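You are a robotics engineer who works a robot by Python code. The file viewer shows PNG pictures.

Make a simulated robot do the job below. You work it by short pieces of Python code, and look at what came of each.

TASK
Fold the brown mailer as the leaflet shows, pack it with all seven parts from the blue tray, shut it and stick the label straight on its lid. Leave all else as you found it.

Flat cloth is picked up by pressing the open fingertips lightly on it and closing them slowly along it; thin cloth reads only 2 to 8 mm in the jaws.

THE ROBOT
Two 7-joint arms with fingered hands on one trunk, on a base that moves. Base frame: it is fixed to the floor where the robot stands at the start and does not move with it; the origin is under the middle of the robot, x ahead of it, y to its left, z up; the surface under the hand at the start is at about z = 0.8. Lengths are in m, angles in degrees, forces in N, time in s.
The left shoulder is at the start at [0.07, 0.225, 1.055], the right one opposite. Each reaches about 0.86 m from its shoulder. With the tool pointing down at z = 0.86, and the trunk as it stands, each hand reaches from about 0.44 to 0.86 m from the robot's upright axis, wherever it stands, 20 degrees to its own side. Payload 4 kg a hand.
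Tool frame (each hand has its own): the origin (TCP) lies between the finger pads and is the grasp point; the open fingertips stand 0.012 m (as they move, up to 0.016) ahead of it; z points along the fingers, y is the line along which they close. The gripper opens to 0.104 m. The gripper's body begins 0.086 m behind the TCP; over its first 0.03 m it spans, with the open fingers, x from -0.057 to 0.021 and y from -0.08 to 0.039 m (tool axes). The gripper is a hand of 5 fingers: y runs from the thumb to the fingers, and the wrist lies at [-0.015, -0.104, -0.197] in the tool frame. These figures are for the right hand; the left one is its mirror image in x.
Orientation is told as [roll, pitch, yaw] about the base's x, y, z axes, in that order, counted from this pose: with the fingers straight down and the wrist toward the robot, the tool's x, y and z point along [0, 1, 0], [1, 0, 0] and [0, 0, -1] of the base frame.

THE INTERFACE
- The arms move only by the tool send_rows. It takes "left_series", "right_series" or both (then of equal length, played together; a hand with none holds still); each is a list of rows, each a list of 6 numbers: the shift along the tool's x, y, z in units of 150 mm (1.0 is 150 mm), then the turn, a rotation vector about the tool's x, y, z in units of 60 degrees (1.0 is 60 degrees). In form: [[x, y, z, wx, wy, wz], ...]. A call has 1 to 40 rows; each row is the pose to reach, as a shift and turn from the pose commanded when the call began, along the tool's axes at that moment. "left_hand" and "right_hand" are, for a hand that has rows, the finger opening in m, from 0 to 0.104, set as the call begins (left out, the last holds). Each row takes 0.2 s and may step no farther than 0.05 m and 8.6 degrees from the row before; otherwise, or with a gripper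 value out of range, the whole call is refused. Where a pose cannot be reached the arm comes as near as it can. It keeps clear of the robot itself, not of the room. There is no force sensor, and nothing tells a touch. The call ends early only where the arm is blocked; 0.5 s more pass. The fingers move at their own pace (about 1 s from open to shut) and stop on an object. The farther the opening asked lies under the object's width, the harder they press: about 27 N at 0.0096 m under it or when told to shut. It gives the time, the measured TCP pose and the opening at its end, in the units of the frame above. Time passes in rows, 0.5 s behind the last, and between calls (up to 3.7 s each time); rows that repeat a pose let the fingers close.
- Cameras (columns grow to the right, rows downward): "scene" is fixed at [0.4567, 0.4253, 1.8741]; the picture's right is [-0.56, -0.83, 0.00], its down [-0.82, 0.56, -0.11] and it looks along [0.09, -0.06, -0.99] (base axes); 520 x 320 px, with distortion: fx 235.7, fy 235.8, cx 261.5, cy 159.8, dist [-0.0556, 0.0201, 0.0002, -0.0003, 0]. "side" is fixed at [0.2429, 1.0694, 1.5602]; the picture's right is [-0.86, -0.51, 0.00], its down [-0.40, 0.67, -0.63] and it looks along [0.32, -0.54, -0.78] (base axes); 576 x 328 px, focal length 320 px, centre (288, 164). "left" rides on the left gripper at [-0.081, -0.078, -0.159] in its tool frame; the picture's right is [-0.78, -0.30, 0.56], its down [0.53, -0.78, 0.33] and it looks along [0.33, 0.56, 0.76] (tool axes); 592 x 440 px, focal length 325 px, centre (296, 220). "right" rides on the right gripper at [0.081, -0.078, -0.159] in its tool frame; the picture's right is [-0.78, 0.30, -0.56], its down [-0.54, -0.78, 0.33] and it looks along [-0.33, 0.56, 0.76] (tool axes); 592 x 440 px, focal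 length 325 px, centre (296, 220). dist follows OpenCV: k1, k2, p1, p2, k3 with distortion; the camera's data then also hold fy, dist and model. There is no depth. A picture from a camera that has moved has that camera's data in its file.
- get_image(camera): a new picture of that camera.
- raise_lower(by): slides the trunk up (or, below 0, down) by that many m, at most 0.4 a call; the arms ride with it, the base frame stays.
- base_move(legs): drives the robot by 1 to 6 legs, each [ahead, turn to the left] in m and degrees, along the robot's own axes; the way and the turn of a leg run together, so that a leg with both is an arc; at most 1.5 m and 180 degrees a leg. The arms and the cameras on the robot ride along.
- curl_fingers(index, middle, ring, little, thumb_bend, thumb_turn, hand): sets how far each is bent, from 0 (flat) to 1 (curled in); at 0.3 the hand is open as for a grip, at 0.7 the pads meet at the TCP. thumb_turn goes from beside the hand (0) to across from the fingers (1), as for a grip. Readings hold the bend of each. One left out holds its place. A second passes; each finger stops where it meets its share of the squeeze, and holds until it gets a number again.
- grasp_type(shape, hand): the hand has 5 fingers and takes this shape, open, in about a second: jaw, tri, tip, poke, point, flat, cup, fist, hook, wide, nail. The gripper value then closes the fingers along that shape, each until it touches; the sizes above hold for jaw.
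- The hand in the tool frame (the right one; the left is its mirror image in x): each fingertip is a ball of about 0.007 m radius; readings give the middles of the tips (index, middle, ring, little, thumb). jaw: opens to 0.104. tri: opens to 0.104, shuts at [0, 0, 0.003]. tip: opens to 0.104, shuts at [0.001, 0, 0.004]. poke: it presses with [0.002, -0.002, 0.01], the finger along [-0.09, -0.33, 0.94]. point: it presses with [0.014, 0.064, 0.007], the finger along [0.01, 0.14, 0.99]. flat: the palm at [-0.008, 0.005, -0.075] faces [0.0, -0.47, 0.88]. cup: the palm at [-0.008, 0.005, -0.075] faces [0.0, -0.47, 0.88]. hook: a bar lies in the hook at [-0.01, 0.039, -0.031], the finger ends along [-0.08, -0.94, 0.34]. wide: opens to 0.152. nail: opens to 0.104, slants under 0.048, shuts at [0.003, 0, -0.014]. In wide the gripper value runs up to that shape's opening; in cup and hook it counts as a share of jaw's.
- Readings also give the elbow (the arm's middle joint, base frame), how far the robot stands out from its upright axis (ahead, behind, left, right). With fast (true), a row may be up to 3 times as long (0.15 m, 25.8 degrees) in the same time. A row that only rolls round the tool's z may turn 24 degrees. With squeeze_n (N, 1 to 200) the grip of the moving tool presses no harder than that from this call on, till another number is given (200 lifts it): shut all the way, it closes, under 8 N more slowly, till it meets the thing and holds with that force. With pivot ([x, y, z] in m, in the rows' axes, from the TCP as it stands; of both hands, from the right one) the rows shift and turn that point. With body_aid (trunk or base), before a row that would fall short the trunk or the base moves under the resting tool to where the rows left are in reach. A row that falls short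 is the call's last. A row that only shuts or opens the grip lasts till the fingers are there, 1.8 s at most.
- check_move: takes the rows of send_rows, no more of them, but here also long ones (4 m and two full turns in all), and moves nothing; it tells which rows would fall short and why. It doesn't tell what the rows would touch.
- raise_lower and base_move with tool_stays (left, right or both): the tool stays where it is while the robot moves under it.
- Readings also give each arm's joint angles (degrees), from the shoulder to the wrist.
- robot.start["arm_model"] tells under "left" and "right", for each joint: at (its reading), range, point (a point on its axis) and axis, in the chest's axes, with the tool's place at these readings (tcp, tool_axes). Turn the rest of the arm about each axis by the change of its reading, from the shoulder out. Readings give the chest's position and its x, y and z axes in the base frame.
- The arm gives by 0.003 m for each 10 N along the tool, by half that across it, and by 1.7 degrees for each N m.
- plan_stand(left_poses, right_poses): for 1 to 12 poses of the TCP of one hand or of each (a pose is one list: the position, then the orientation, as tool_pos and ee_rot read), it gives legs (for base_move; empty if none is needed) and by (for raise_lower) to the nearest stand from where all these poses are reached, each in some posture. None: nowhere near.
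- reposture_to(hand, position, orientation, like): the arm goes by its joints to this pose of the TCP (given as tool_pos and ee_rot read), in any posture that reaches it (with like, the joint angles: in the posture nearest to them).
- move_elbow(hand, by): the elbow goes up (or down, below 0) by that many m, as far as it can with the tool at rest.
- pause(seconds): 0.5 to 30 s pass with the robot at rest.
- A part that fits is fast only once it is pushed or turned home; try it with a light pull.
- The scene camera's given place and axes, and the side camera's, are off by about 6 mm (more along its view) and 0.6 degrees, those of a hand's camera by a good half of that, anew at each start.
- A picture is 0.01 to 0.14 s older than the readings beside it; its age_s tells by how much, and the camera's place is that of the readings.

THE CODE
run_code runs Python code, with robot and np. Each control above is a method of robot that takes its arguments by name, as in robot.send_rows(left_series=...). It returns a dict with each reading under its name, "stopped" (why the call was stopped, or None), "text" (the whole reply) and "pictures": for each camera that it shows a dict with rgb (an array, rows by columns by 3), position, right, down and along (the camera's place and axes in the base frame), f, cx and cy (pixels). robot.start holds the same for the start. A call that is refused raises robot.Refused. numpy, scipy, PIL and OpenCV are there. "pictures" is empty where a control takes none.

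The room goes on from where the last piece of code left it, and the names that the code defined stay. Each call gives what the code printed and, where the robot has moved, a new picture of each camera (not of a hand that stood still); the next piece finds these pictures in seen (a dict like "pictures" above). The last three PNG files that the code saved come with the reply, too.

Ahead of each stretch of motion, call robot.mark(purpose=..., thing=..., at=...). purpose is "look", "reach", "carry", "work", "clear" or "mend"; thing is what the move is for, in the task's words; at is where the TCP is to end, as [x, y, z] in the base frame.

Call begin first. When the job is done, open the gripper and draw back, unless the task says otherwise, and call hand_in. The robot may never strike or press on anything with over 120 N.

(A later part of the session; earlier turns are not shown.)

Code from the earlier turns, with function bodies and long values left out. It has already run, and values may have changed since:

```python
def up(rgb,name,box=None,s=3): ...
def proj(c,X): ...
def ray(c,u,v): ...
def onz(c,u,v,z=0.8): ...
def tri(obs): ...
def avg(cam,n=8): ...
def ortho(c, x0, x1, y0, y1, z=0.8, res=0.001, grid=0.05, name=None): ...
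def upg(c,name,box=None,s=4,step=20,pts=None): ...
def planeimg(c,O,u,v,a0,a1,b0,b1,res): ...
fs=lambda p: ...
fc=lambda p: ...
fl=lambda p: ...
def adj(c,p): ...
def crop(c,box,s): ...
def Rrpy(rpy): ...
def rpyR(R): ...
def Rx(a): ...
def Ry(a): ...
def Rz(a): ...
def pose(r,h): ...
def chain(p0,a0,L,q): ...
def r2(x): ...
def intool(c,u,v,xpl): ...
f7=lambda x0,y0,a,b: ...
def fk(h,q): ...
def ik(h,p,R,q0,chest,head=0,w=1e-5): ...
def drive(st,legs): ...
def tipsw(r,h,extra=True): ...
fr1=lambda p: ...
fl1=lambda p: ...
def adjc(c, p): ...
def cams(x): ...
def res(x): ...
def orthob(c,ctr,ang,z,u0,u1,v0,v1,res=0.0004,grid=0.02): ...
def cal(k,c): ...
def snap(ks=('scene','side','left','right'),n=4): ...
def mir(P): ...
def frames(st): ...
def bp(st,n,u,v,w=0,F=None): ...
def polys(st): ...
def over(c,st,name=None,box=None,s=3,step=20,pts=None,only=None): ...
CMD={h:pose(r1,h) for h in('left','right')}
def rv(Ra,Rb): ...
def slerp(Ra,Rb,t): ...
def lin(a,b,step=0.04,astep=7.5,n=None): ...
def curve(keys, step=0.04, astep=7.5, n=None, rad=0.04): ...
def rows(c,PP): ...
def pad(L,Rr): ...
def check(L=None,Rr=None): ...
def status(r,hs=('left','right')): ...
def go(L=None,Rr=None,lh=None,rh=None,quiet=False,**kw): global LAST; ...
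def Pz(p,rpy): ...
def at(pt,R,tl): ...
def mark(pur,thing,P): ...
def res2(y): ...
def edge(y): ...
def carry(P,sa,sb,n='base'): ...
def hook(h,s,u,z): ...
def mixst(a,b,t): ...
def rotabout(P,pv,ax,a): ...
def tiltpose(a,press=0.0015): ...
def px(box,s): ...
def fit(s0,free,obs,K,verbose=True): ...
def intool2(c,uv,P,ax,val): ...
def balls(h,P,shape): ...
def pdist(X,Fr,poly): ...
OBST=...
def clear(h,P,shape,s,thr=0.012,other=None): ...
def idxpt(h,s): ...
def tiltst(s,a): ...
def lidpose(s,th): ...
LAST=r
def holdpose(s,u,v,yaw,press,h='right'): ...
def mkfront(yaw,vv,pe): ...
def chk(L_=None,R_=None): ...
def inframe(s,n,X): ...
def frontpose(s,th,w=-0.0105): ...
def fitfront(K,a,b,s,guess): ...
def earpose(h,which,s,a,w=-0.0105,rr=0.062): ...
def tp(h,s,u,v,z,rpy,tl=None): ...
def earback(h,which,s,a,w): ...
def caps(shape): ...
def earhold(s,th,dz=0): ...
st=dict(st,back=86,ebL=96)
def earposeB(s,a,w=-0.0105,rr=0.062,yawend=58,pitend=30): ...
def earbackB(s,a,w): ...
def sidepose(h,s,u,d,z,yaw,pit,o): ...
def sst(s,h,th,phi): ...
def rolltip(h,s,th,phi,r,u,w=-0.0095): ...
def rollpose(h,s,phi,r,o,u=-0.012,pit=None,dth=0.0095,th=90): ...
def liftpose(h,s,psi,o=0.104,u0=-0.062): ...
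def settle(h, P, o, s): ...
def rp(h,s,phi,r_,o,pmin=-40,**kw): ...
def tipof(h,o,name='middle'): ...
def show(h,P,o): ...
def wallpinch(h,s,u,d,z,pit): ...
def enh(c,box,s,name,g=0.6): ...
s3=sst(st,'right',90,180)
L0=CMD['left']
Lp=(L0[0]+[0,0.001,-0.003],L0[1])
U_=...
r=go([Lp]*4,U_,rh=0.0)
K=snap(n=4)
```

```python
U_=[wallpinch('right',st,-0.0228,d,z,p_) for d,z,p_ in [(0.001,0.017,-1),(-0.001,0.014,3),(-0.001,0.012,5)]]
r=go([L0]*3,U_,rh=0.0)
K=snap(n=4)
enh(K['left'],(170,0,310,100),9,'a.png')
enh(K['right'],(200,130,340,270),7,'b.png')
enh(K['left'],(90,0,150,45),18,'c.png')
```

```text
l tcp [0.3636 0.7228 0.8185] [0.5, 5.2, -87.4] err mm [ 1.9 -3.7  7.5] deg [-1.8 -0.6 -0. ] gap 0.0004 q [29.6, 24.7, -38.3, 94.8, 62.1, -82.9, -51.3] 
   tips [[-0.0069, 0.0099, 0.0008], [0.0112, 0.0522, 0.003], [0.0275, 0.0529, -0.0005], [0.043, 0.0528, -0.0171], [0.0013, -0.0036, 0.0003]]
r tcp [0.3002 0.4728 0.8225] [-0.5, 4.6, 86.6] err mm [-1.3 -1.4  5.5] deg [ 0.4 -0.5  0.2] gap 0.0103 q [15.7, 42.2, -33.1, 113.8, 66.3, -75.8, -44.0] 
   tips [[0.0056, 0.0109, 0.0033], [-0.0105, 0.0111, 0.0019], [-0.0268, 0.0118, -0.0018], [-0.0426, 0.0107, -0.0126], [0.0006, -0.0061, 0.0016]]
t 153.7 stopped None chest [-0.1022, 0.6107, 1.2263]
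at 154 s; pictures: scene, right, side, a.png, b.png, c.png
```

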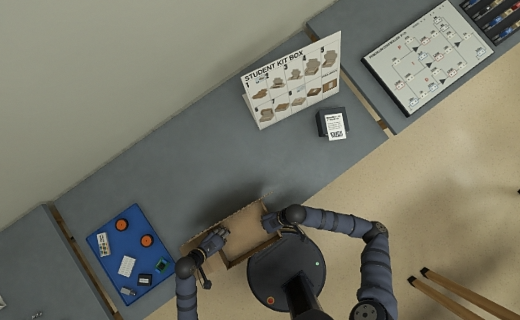

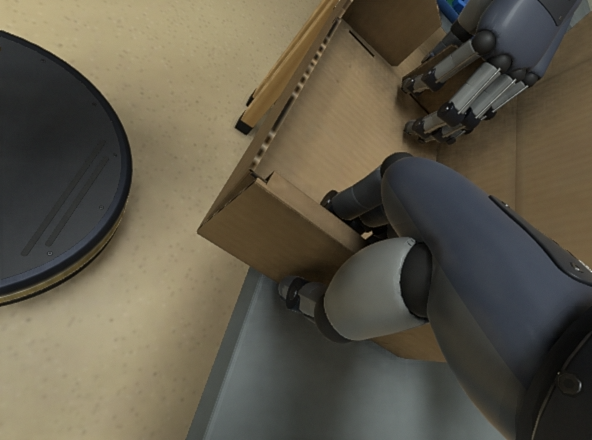

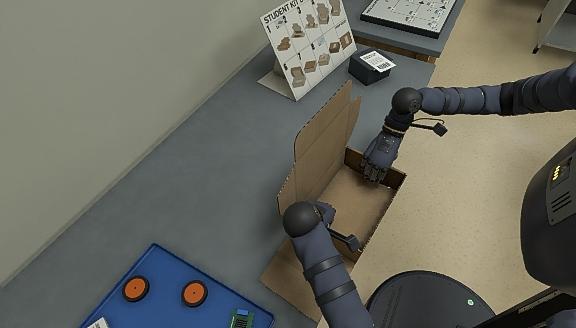

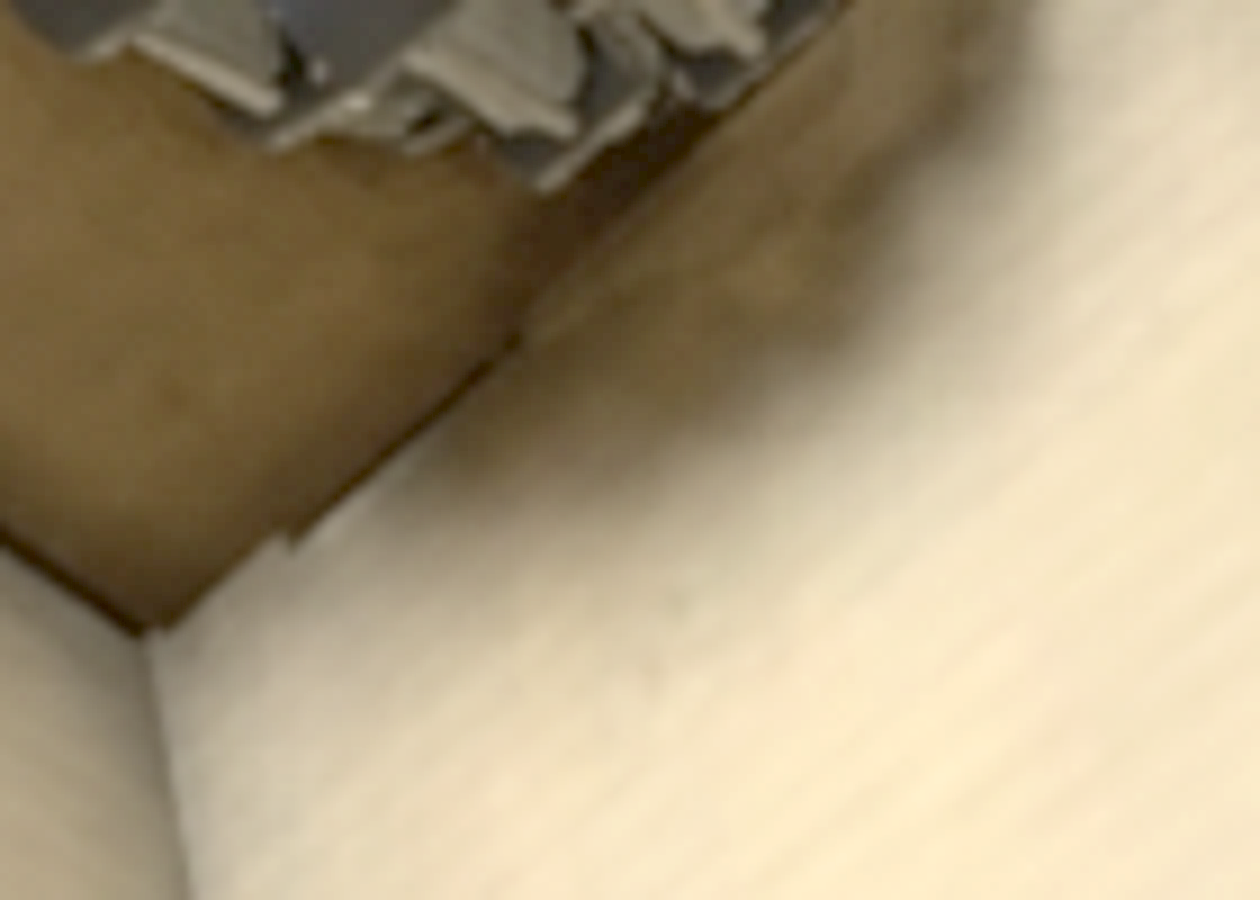

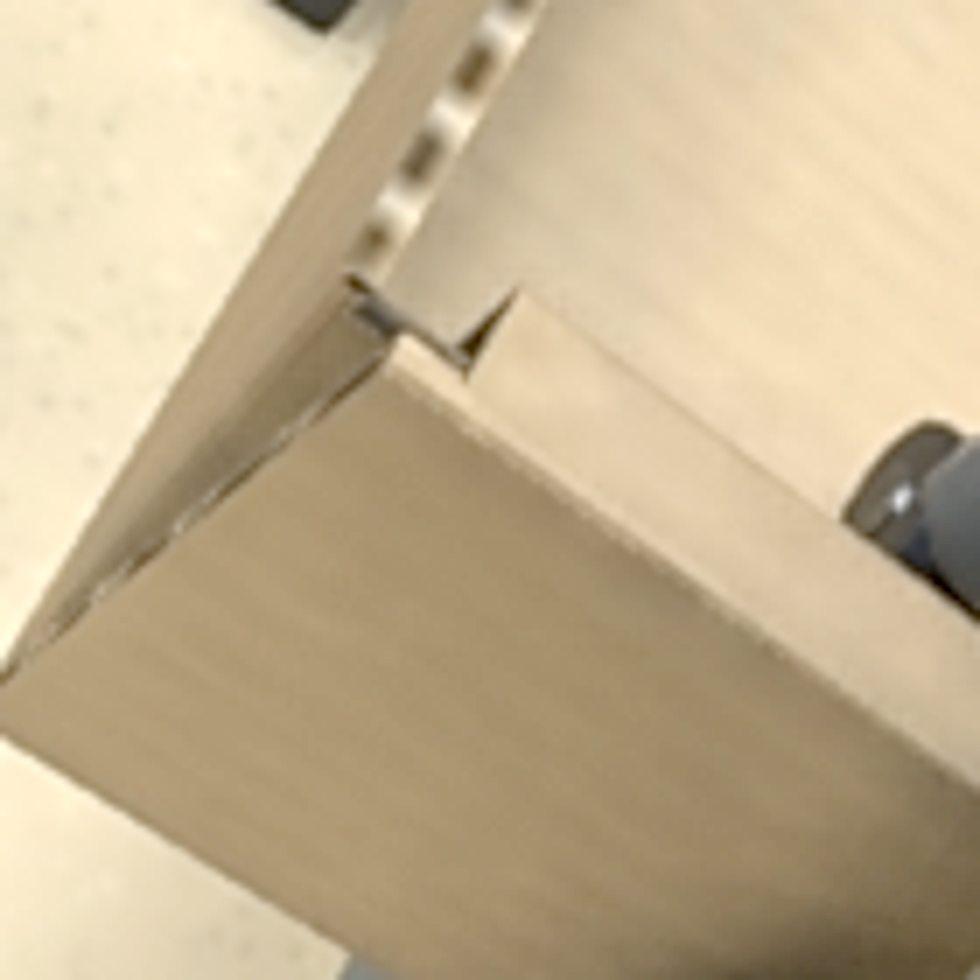

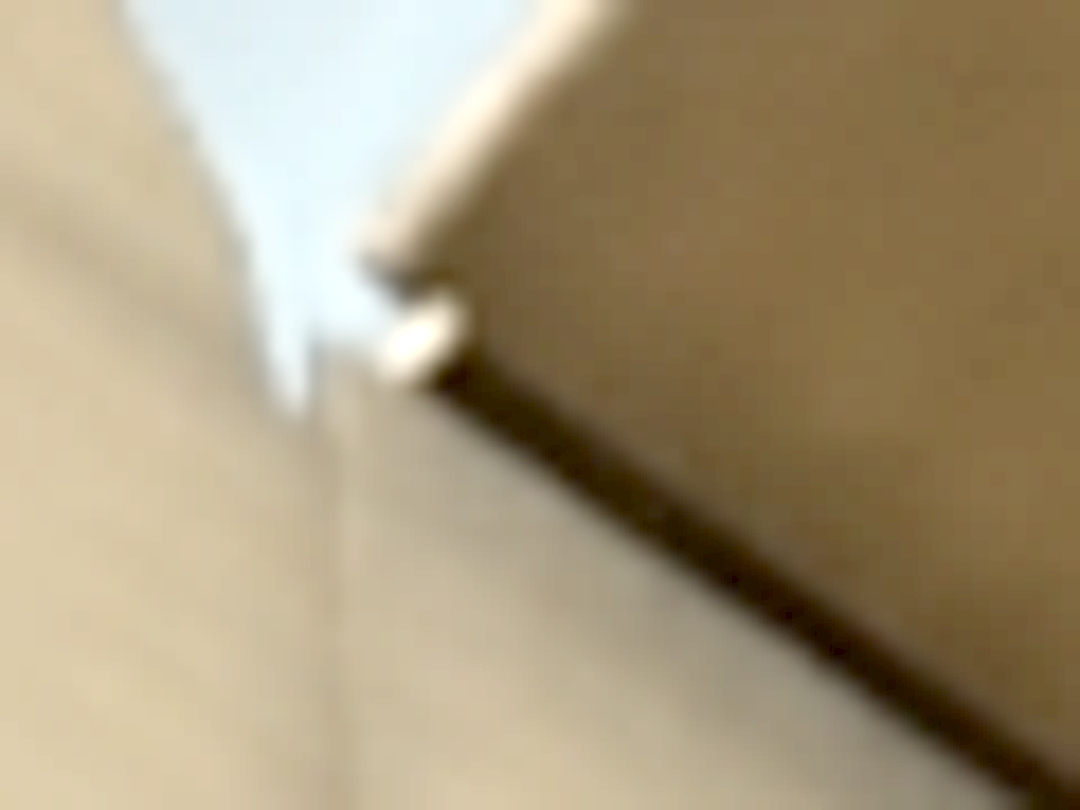

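```python
st=dict(sst(st,'right',90,180),efR=90,ebR=90,front=88,back=86.5)
st_old=dict(st)
stN=dict(st,yaw=7.0,x=0.333,y=0.598)
def carry(P,s0,s1):
    F0=frames(s0)['base'];F1=frames(s1)['base'];Rr=F1[0]@F0[0].T
    return (F1[1]+Rr@(P[0]-F0[1]),Rr@P[1])
def mixs(s0,s1,t): return {k:s0.get(k,0)+(s1.get(k,0)-s0.get(k,0))*t for k in set(s0)|set(s1)}
R0=wallpinch('right',st,-0.0228,-0.001,0.0175,4.5)
ts=[0,0,0,0,0.1,0.3,0.55,0.8,0.95,1]
PRr=[carry(R0,st,mixs(st,stN,t)) for t in ts]
Lc=CMD['left']
l1=(Lc[0]+[-0.004,0.002,0.115],Lc[1])
l2=sidepose('left',stN,-0.085,0.11,0.105,66,-18,0.104)
l3=sidepose('left',stN,-0.125,0.155,0.015,44,-58,0.104)
PL=[(Lc[0]+[0,0,0.022],Lc[1])]+curve([(Lc[0]+[0,0,0.022],Lc[1]),l1,l2,l3],step=0.04,rad=0.03)
PL_,PR_=pad(PL,PRr)
for i,(a,b) in enumerate(zip(PL_,PR_)):
    s_=mixs(st,stN,ts[min(i,len(ts)-1)])
    print(i,inframe(s_,'base',a[0]+a[1]@tipof('left',0.104)).round(3),rpyR(a[1]).round(0),clear('left',a,0.104,s_,0.015))
print(chk(PL_,PR_))
for u,v in [(0.0805,0.298),(-0.082,0.26),(-0.0865,-0.13)]:
    p=bp(stN,'base',u,v);print(p.round(3),round(edge(p[1])-p[0],3))
print(OBST)
```

```text
Traceback (most recent call last):
  File "code82", line 14, in <module>
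    l2=sidepose('left',stN,-0.085,0.11,0.105,66,-18,0.104)
  File "code66", line 8, in sidepose
    return at(bp(s,'base',u,sg*(0.1325+d),z),Rrpy([0,pit,s['yaw']-sg*yaw]),tipof(h,o))
                                             ~~~~^^^^^^^^^^^^^^^^^^^^^^^^^
  File "code7", line 3, in Rrpy
    def Rrpy(rpy): return Rot.from_euler('xyz',rpy,degrees=True).as_matrix()@R0
                          ~~~~~~~~~~~~~~~~~~~~~~~~~~~~~~~~~~~~~~~~~~~~~~~~~~^~~
ValueError: setting an array element with a sequence. The requested array has an inhomogeneous shape after 2 dimensions. The detected shape was (2, 3) + inhomogeneous part.
at 154 s; pictures: none, as the robot has not moved
```

```python
Rp0=R0
R0=np.array([[0,1,0],[1,0,0],[0,0,-1.]])
print(rpyR(CMD['right'][1]),LAST['right_ee_rot'])
PRr=[carry(Rp0,st,mixs(st,stN,t)) for t in ts]
l2=sidepose('left',stN,-0.085,0.11,0.105,66,-18,0.104)
l3=sidepose('left',stN,-0.125,0.155,0.015,44,-58,0.104)
PL=[(Lc[0]+[0,0,0.022],Lc[1])]+curve([(Lc[0]+[0,0,0.022],Lc[1]),l1,l2,l3],step=0.04,rad=0.03)
PL_,PR_=pad(PL,PRr)
for i,(a,b) in enumerate(zip(PL_,PR_)):
    s_=mixs(st,stN,ts[min(i,len(ts)-1)])
    print(i,inframe(s_,'base',a[0]+a[1]@tipof('left',0.104)).round(3),rpyR(a[1]).round(0),clear('left',a,0.104,s_,0.015))
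print(chk(PL_,PR_))
for u,v in [(0.0805,0.298),(-0.082,0.26),(-0.0865,-0.13)]:
    p=bp(stN,'base',u,v);print(p.round(3),round(edge(p[1])-p[0],3))
print(OBST)
```

```text
[ 0.   5.  86.4] [-0.5, 4.6, 86.6]
0 [0.038 0.067 0.017] [  0.   7. -87.] index-base+ 11, middle-base+ 10, ring-base+ 14, little-back+ 10, palm-lid+ 11, little-lid+ 10, palm-dustL+ 13, middle-TABLE 12
1 [0.037 0.068 0.056] [  0.   7. -87.] little-lid+ 14
2 [0.033 0.07  0.095] [  0.   7. -87.] 
3 [0.009 0.091 0.109] [  1.   3. -83.] 
4 [-0.016  0.116  0.108] [  1.  -1. -78.] 
5 [-0.037  0.144  0.108] [  2.  -6. -73.] 
6 [-0.056  0.175  0.107] [  1. -10. -69.] 
7 [-0.071  0.209  0.106] [  1. -14. -64.] 
8 [-0.084  0.237  0.101] [  1. -19. -59.] 
9 [-0.091  0.249  0.089] [  1. -26. -55.] 
10 [-0.096  0.256  0.075] [  2. -32. -52.] 
11 [-0.102  0.263  0.061] [  2. -39. -49.] 
12 [-0.109  0.271  0.046] [  2. -45. -46.] 
13 [-0.117  0.279  0.031] [  2. -52. -42.] 
14 [-0.125  0.288  0.015] [ -0. -58. -37.] 
15 every row is in reach
True
[0.377 0.904 0.805] -0.103
[0.22  0.846 0.805] 0.055
[0.263 0.458 0.805] 0.024
{'tray': ([0.355, 0.928, 0.8], [0.715, 1.215, 0.826]), 'wheel': ([0.515, 0.955, 0.8], [0.575, 1.015, 0.832]), 'driver': ([0.39, 0.955, 0.8], [0.45, 1.02, 0.845]), 'leaflet': ([0.625, -0.13, 0.8], [0.85, 0.295, 1.08]), 'dispenser': ([0.43, -0.09, 0.8], [0.6, 0.085, 0.89])}
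at 154 s; pictures: scene, side
```

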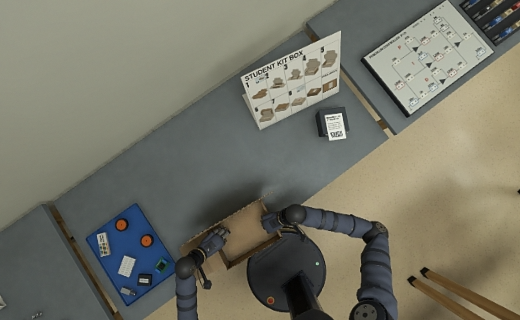

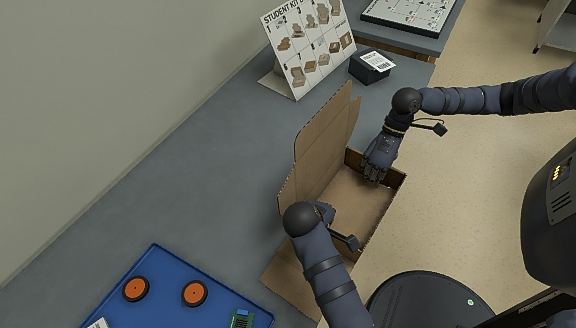

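```python
PL_=[(Lc[0]+[0,0,0.006],Lc[1])]+PL_; PR_=[PR_[0]]+PR_
mark('reach','left side wall of the mailer',PL_[-1])
r=go(PL_,PR_,lh=0.104)
K=snap(n=3)
st=dict(stN)
over(K['side'],st,'a.png',(250,70,450,320),4)
over(K['right'],st,'b.png',None,2)
over(K['left'],st,'c.png',None,2)
```

```text
l tcp [0.1394 0.8813 0.7749] [-0.2, -58.2, -36.8] err mm [-0.2  0.9  3. ] deg [-0.2 -0.1  0. ] gap 0.0953 q [-40.9, 8.9, 24.3, 92.0, 132.4, -74.3, -124.7] 
   tips [[-0.0072, 0.0579, 0.0037], [0.0107, 0.0602, 0.0041], [0.0267, 0.0603, -0.0002], [0.0435, 0.0554, -0.0187], [0.0007, -0.0589, 0.0022]]
r tcp [0.326  0.4645 0.825 ] [-0.7, 4.1, 96.9] err mm [-0.4 -0.2  2.5] deg [ 0.5 -0.6 -0. ] gap 0.0093 q [22.1, 40.9, -34.8, 106.2, 73.3, -80.4, -57.1] 
   tips [[0.007, 0.0117, 0.0028], [-0.0105, 0.0111, 0.0019], [-0.0267, 0.0105, -0.0008], [-0.0426, 0.0107, -0.0126], [0.0011, -0.007, 0.0027]]
t 158.1 stopped None chest [-0.0994, 0.611, 1.2241]
at 158 s; pictures: scene, right, left, side, a.png, b.png, c.png
```

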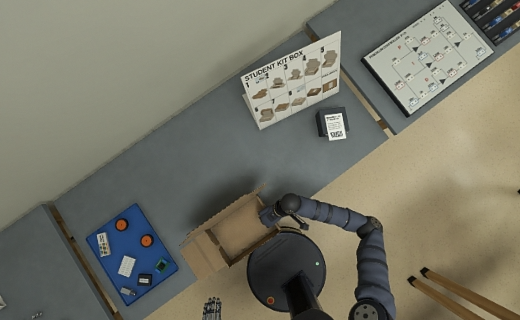

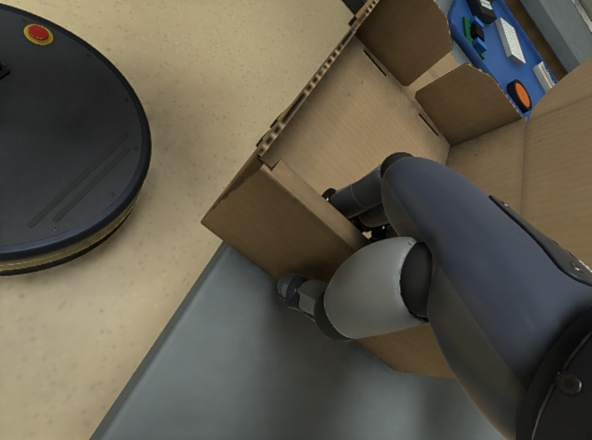

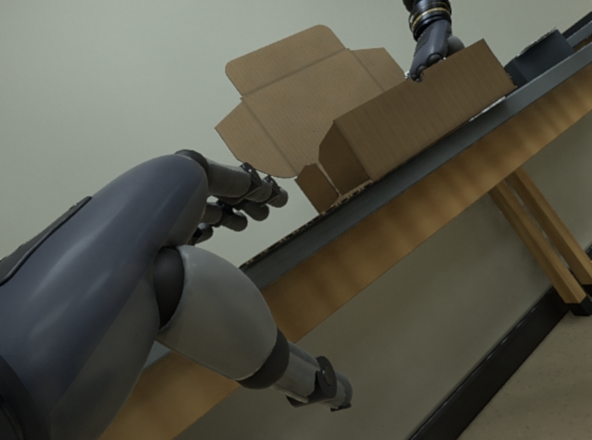

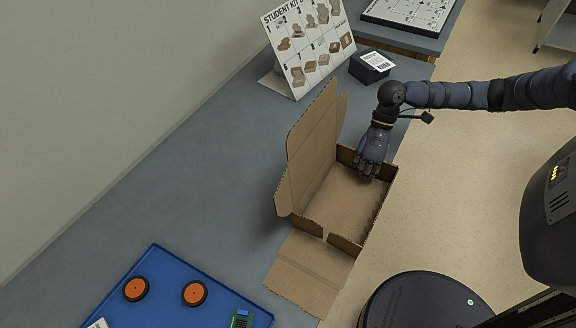

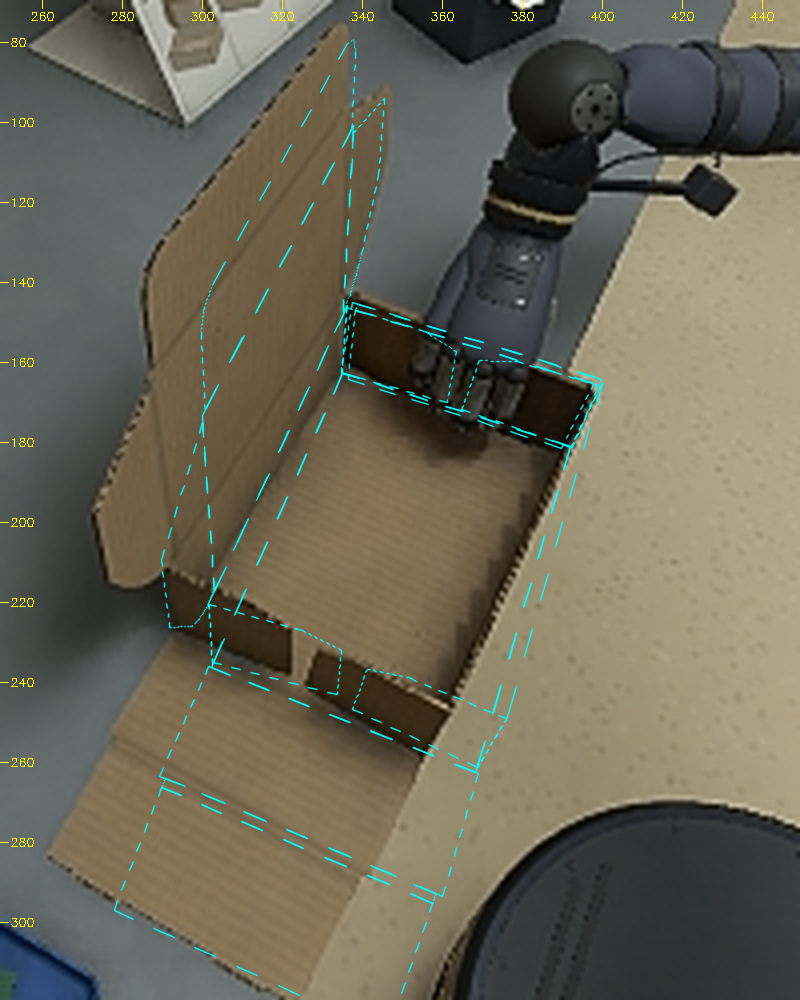

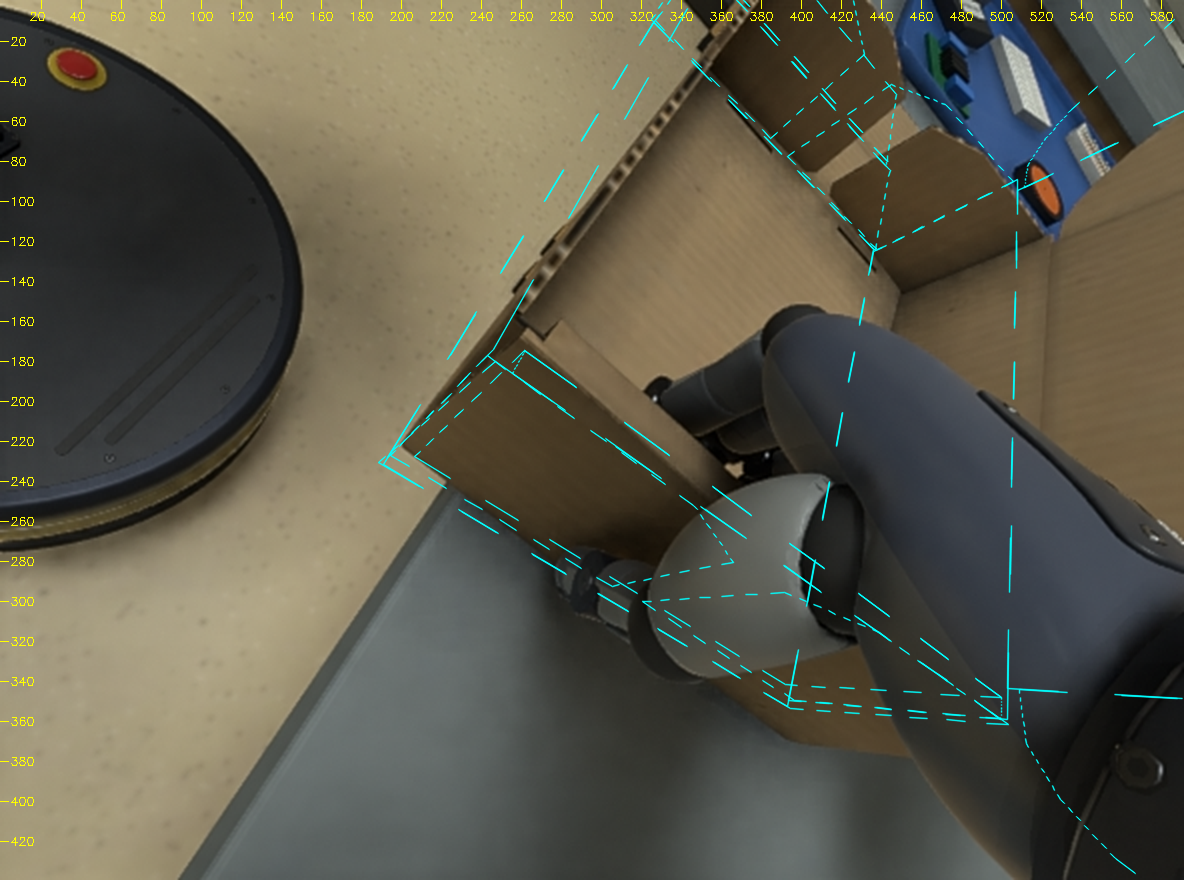

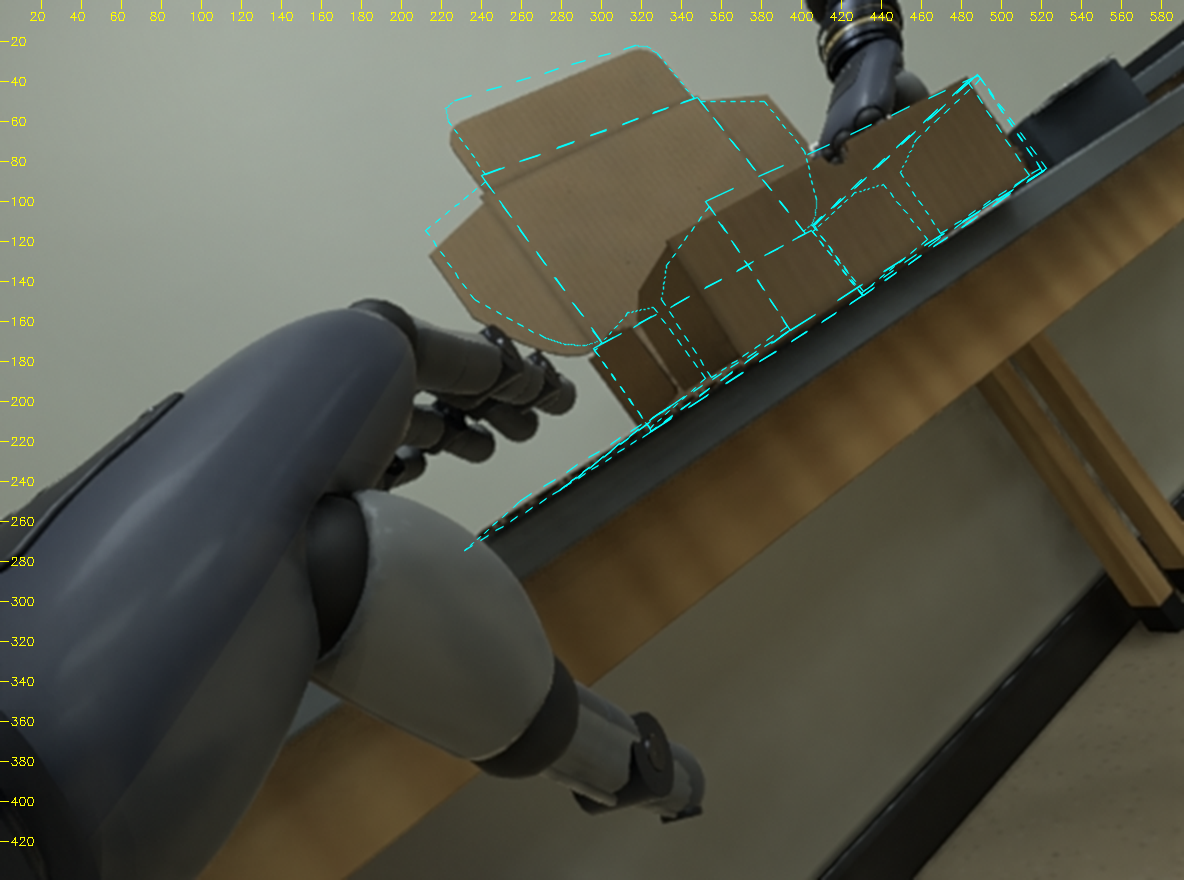

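```python
Pc=CMD['right']
V_=[(Pc[0]+[-0.003*t,0,0.003],Rz(4.5*t)@Pc[1]) for t in (0.3,0.7,1)]
mark('work','mailer, turned so its left panel overhangs',V_[-1])
r=go(None,V_)
K=snap(n=3)
over(K['side'],st,'a.png',(250,70,450,328),4)
over(K['right'],st,'b.png',None,2)
over(K['scene'],st,'c.png',(160,170,300,300),7)
```

```text
l tcp [0.1395 0.8813 0.7749] [-0.2, -58.1, -36.8] err mm [-0.1  0.9  3. ] deg [-0.1 -0.   0. ] gap 0.0953 q [-40.9, 8.8, 24.3, 92.0, 132.4, -74.3, -124.7] 
   tips [[-0.0072, 0.0579, 0.0037], [0.0107, 0.0602, 0.0041], [0.0267, 0.0603, -0.0002], [0.0432, 0.0566, -0.0186], [0.0007, -0.0589, 0.0022]]
r tcp [0.3238 0.4665 0.8278] [-0.6, 4.0, 101.7] err mm [0.4 1.8 2.3] deg [ 0.6 -0.5  0.2] gap 0.009 q [23.5, 40.7, -35.7, 105.6, 75.2, -82.5, -60.8] 
   tips [[0.0069, 0.0123, 0.0045], [-0.0105, 0.0111, 0.0019], [-0.0267, 0.009, -0.0004], [-0.0426, 0.0107, -0.0126], [0.0011, -0.007, 0.0027]]
t 159.5 stopped None chest [-0.0993, 0.6111, 1.2241]
at 160 s; pictures: scene, right, side, a.png, b.png, c.png
```

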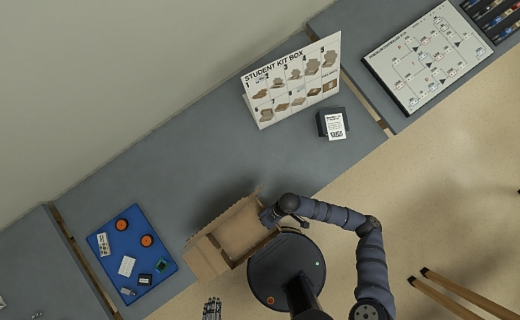

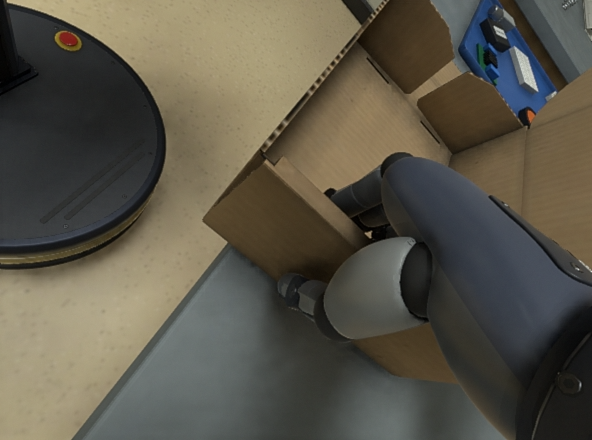

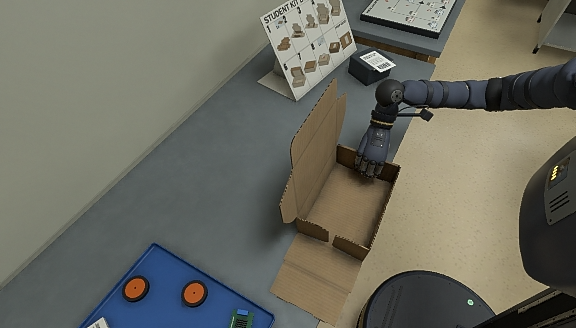

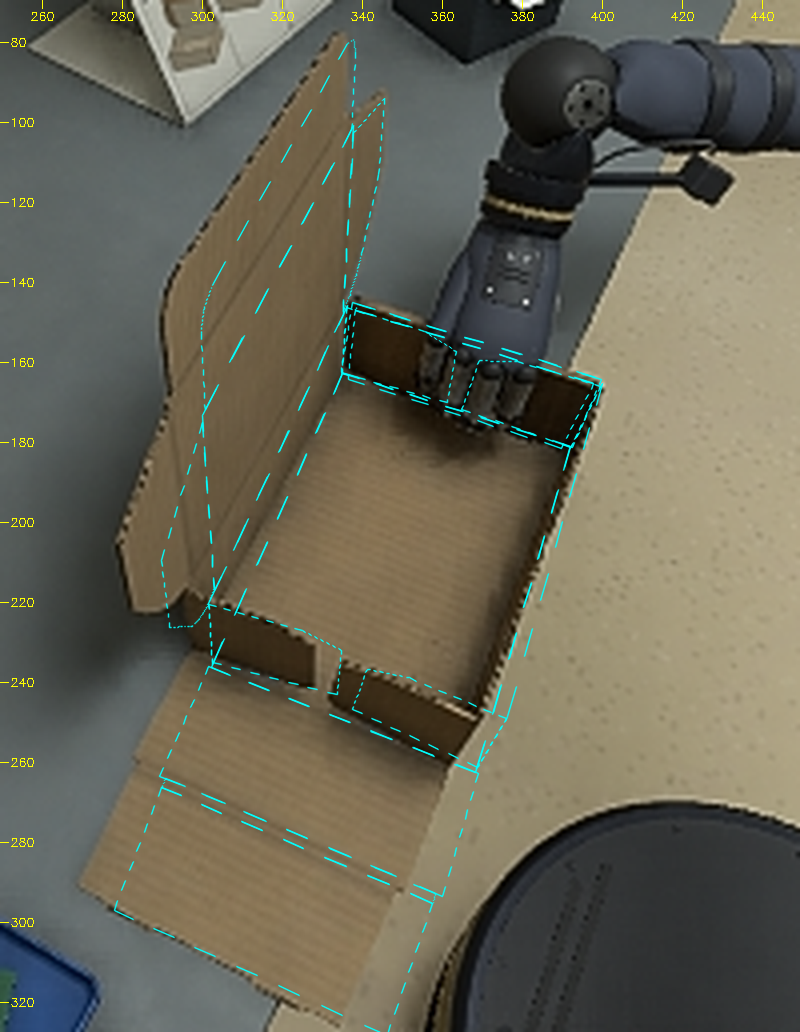

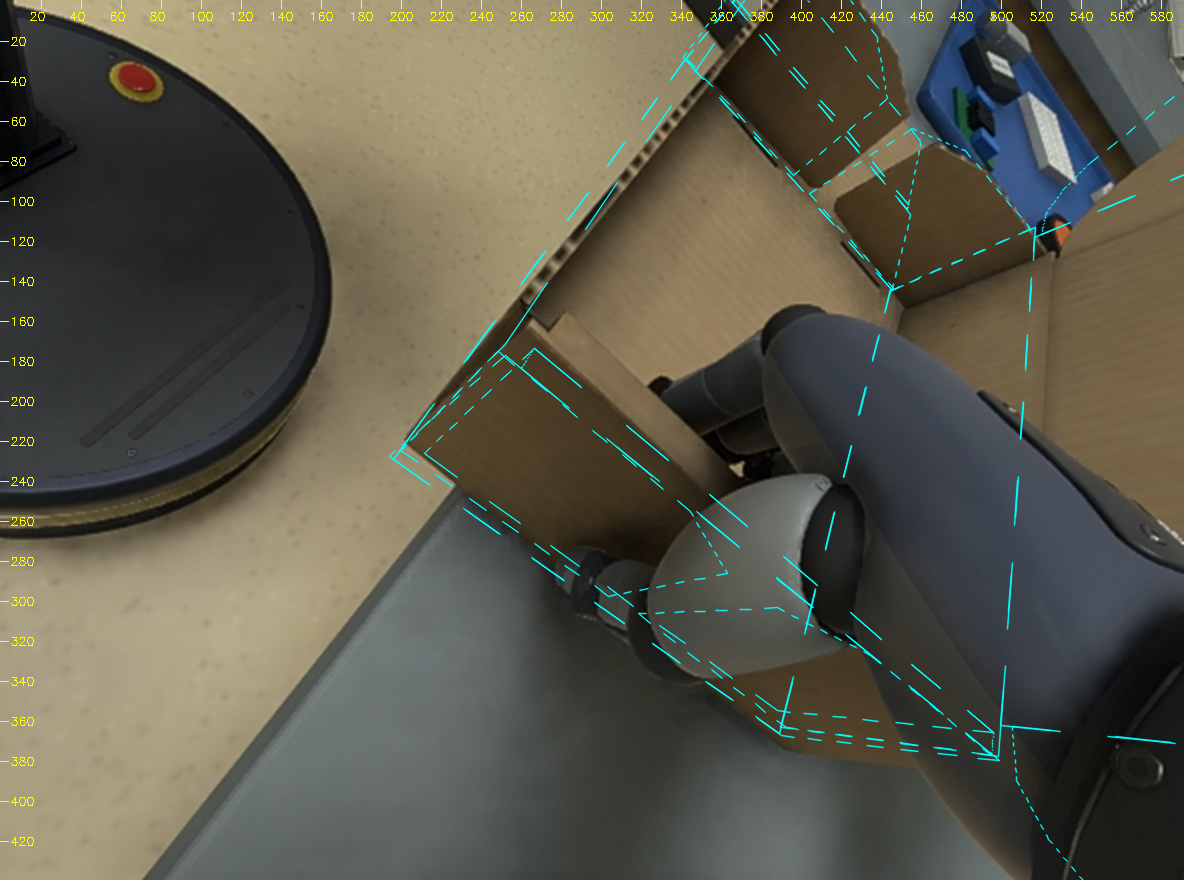

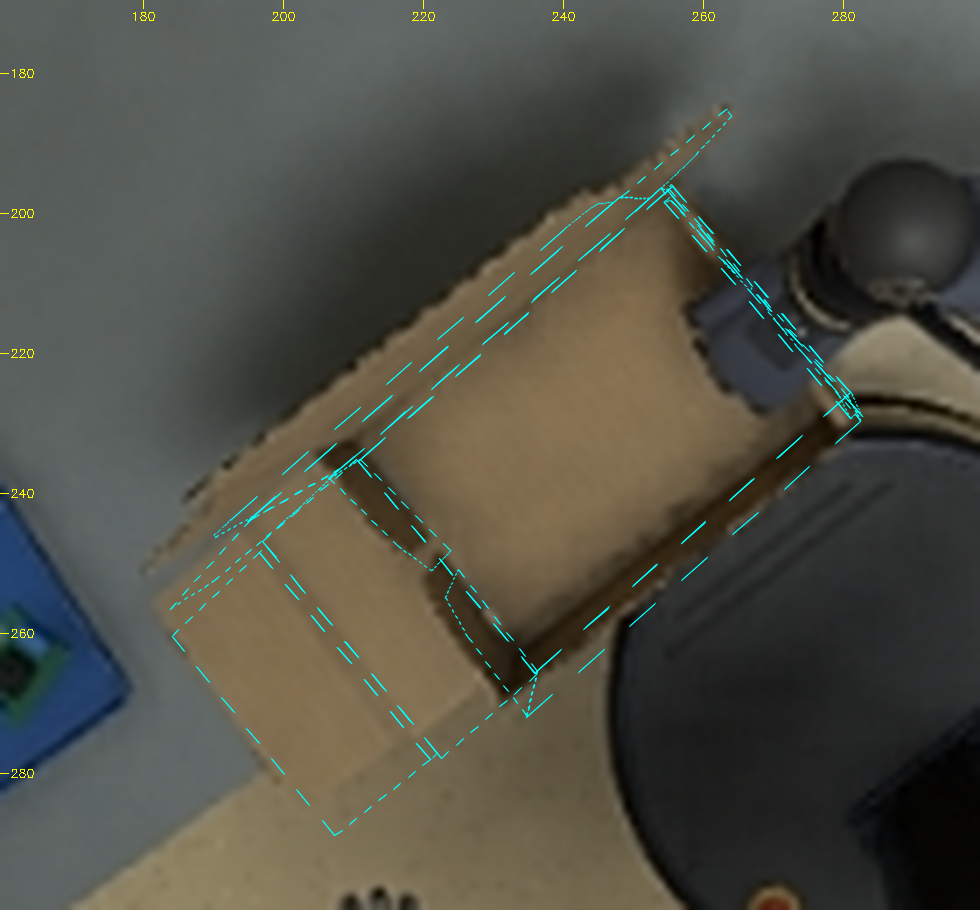

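```python
Pc=CMD['right']
V_=[(Pc[0]+[-0.007*t,0,-0.002*t],Rz(3.0*t)@Pc[1]) for t in (0.5,1)]
r=go(None,V_)
K=snap(n=4)
over(K['side'],st,'a.png',(250,70,450,328),4)
over(K['right'],st,'b.png',None,2)
over(K['left'],st,'c.png',None,2)
```

```text
l tcp [0.1396 0.8813 0.7749] [-0.2, -58.1, -36.8] err mm [-0.   0.9  3. ] deg [-0.1 -0.   0. ] gap 0.0953 q [-40.9, 8.9, 24.3, 92.0, 132.4, -74.3, -124.7] 
   tips [[-0.0072, 0.0579, 0.0037], [0.0107, 0.0602, 0.0041], [0.0267, 0.0603, -0.0002], [0.0432, 0.0566, -0.0186], [0.0007, -0.0589, 0.0022]]
r tcp [0.3161 0.4662 0.8245] [-0.6, 4.1, 104.8] err mm [-0.3  1.5  1. ] deg [ 0.5 -0.5  0.3] gap 0.0093 q [23.3, 41.0, -36.4, 105.9, 75.8, -83.2, -63.4] 
   tips [[0.0065, 0.012, 0.0032], [-0.0122, 0.0097, 0.0012], [-0.0267, 0.008, -0.0012], [-0.0426, 0.0107, -0.0126], [0.0011, -0.007, 0.0027]]
t 162.7 stopped None chest [-0.0992, 0.611, 1.2241]
at 163 s; pictures: scene, right, side, a.png, b.png, c.png
```

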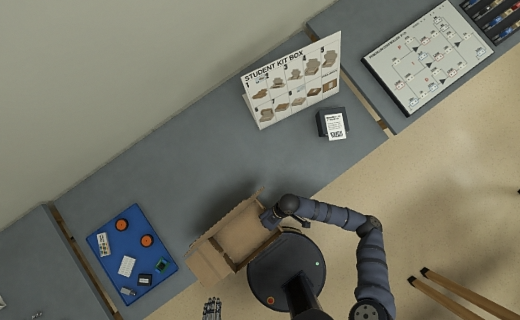

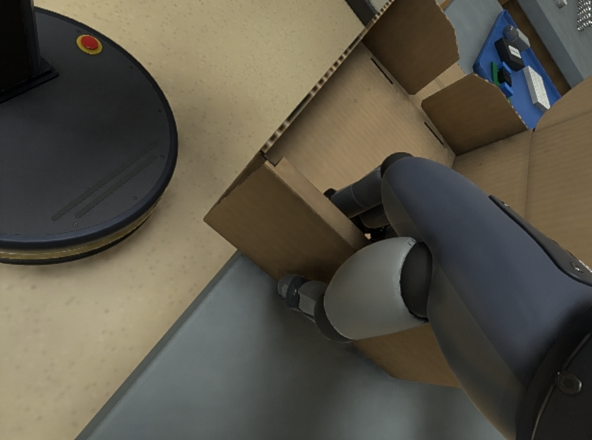

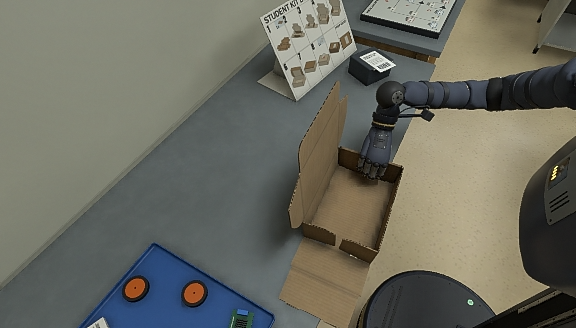

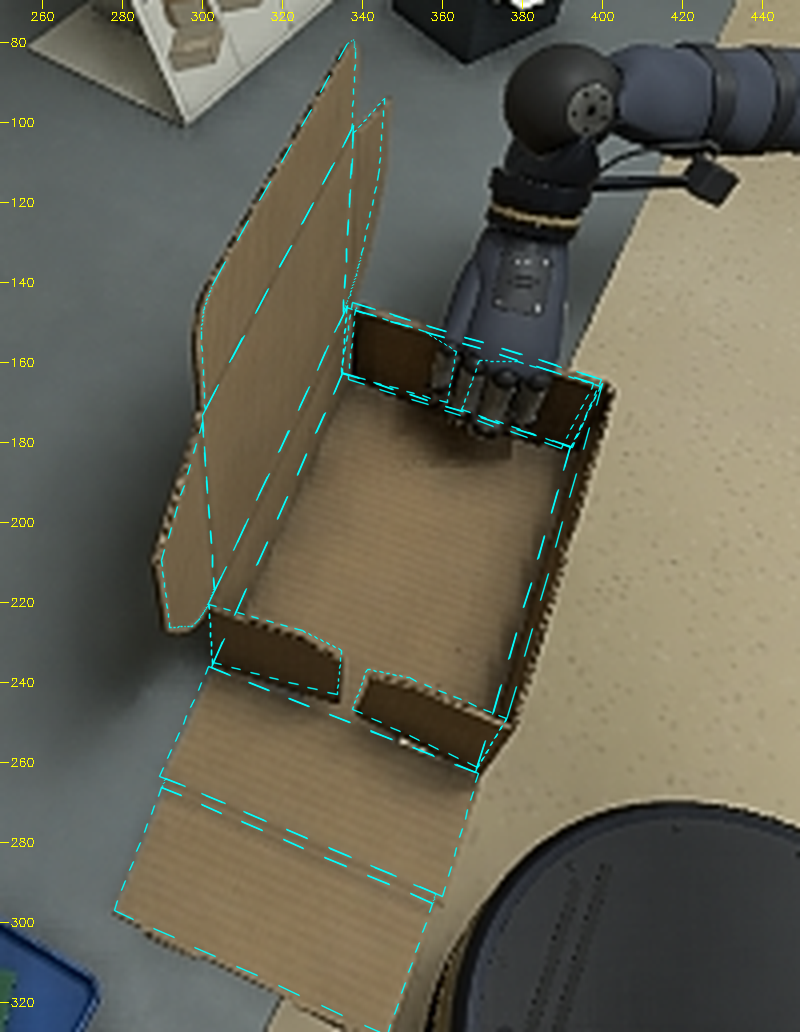

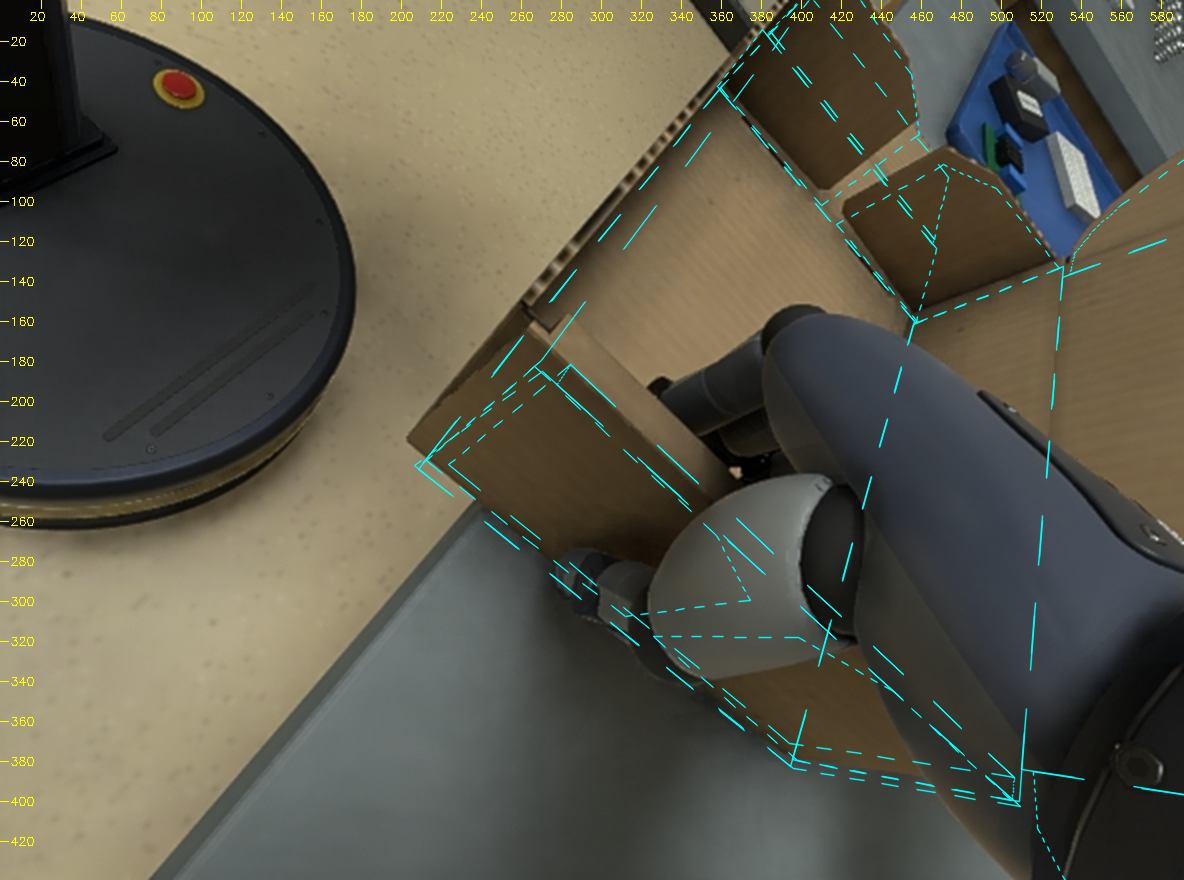

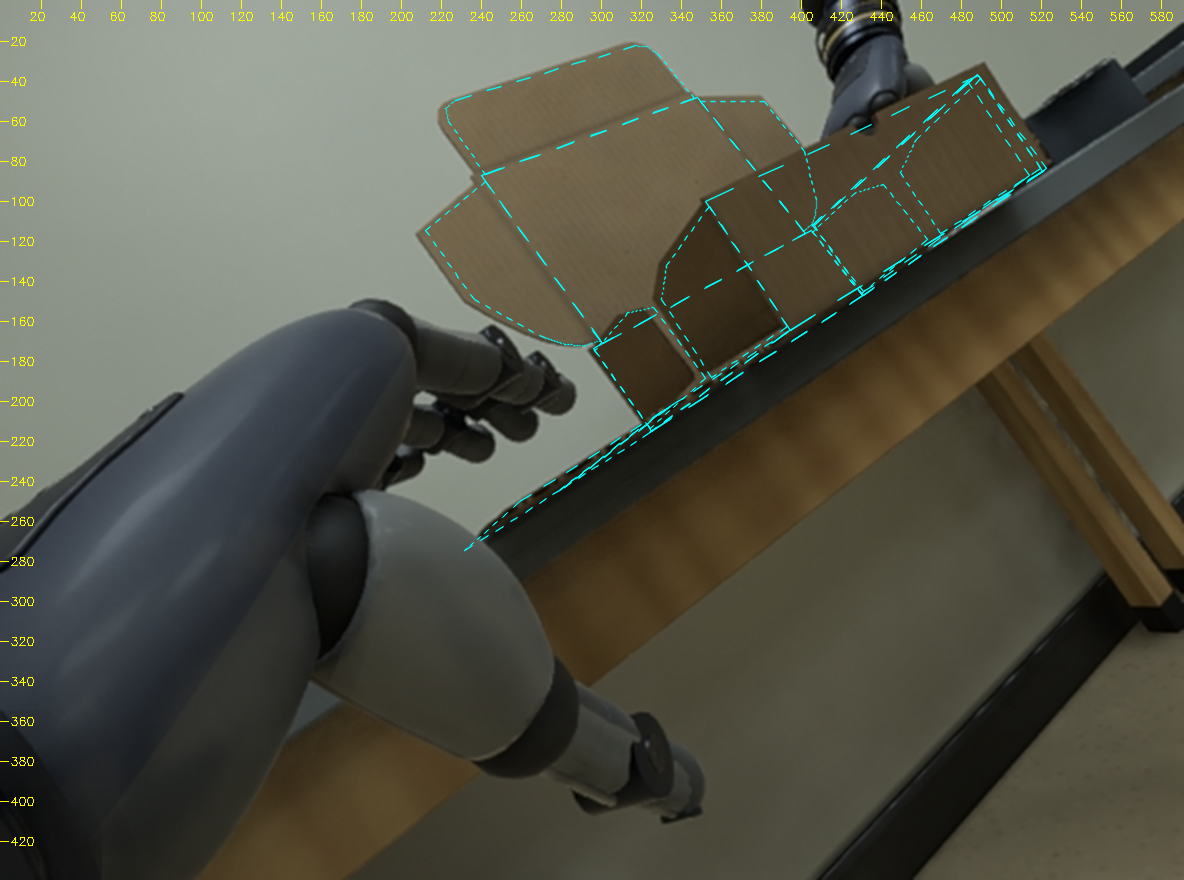

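```python
st.update(x=0.3295,y=0.601,yaw=6.2)
Pc=CMD['right']
Hn=wallpinch('right',st,0.008,-0.009,0.0125,1.5)
print(clear('right',Hn,0.104,st,0.012))
H0=wallpinch('right',st,0.008,-0.008,0.021,4)
H1=wallpinch('right',st,0.008,-0.009,0.005,4)
PRr=[(Pc[0]+[0,0,-0.001],Pc[1])]+lin(Pc,H0,n=3)+[H0]+lin(H0,H1,n=2)
for P in PRr[1:5]: print(clear('right',P,0.09,st,0.008))
E0=sidepose('left',st,-0.108,0.145,-0.027,40,-70,0.104)
E05=sidepose('left',st,-0.097,0.137,-0.028,40,-70,0.104)
PL=curve([CMD['left'],E0,E05],n=len(PRr),rad=0.02)
for P in PL: print(clear('left',P,0.104,st,0.015))
if chk(PL,PRr):
    mark('reach','left side wall of the mailer',PL[-1])
    r=go(PL,PRr,rh=0.104)
    K=snap(n=4)
    over(K['side'],st,'a.png',(250,70,450,328),4)
    over(K['right'],st,'b.png',None,2)
    over(K['left'],st,'c.png',None,2)
```

```text
index-base+ 1, middle-base+ -0, ring-base+ 4, thumb-ebR- 11, palm-outR+ 11, thumb-outR- 3, palm-stpR- 6, thumb-stpR- 3, palm-innR- 6, thumb-innR+ 10, middle-TABLE 2
index-base+ 3, middle-base+ 3, ring-base+ 6, middle-TABLE 5
index-base+ 4, middle-base+ 4, ring-base+ 7, thumb-outR- 6, thumb-stpR- 7, middle-TABLE 6
index-base+ 5, middle-base+ 5, thumb-outR- 4, thumb-stpR- 5, middle-TABLE 7
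index-base+ 5, middle-base+ 5, thumb-outR- 4, thumb-stpR- 5, middle-TABLE 7






ring-innL- 15
7 every row is in reach
l tcp [0.1787 0.8625 0.7251] [-0.4, -70.1, -33.8] err mm [ 0.7 -0.3  2.4] deg [-0.2 -0.  -0.4] gap 0.0953 q [-25.1, 5.9, 21.3, 66.0, 136.9, -87.2, -138.0] 
   tips [[-0.0072, 0.0579, 0.0037], [0.0107, 0.0602, 0.0041], [0.0267, 0.0603, -0.0002], [0.0432, 0.0566, -0.0186], [0.0007, -0.0589, 0.0022]]
r tcp [0.3521 0.4805 0.8182] [-1.0, 2.8, 96.2] err mm [1.3 1.4 8.2] deg [ 1.3 -0.9  0.1] gap 0.0989 q [25.2, 36.9, -36.1, 99.8, 72.9, -79.5, -59.1] 
   tips [[0.0051, 0.0589, 0.0032], [-0.0114, 0.0567, 0.0039], [-0.0267, 0.0591, -0.0001], [-0.0432, 0.0544, -0.0186], [-0.0013, -0.0601, 0.0012]]
t 167.0 stopped None chest [-0.1001, 0.6115, 1.2256]
at 167 s; pictures: scene, right, left, side, a.png, b.png, c.png
```

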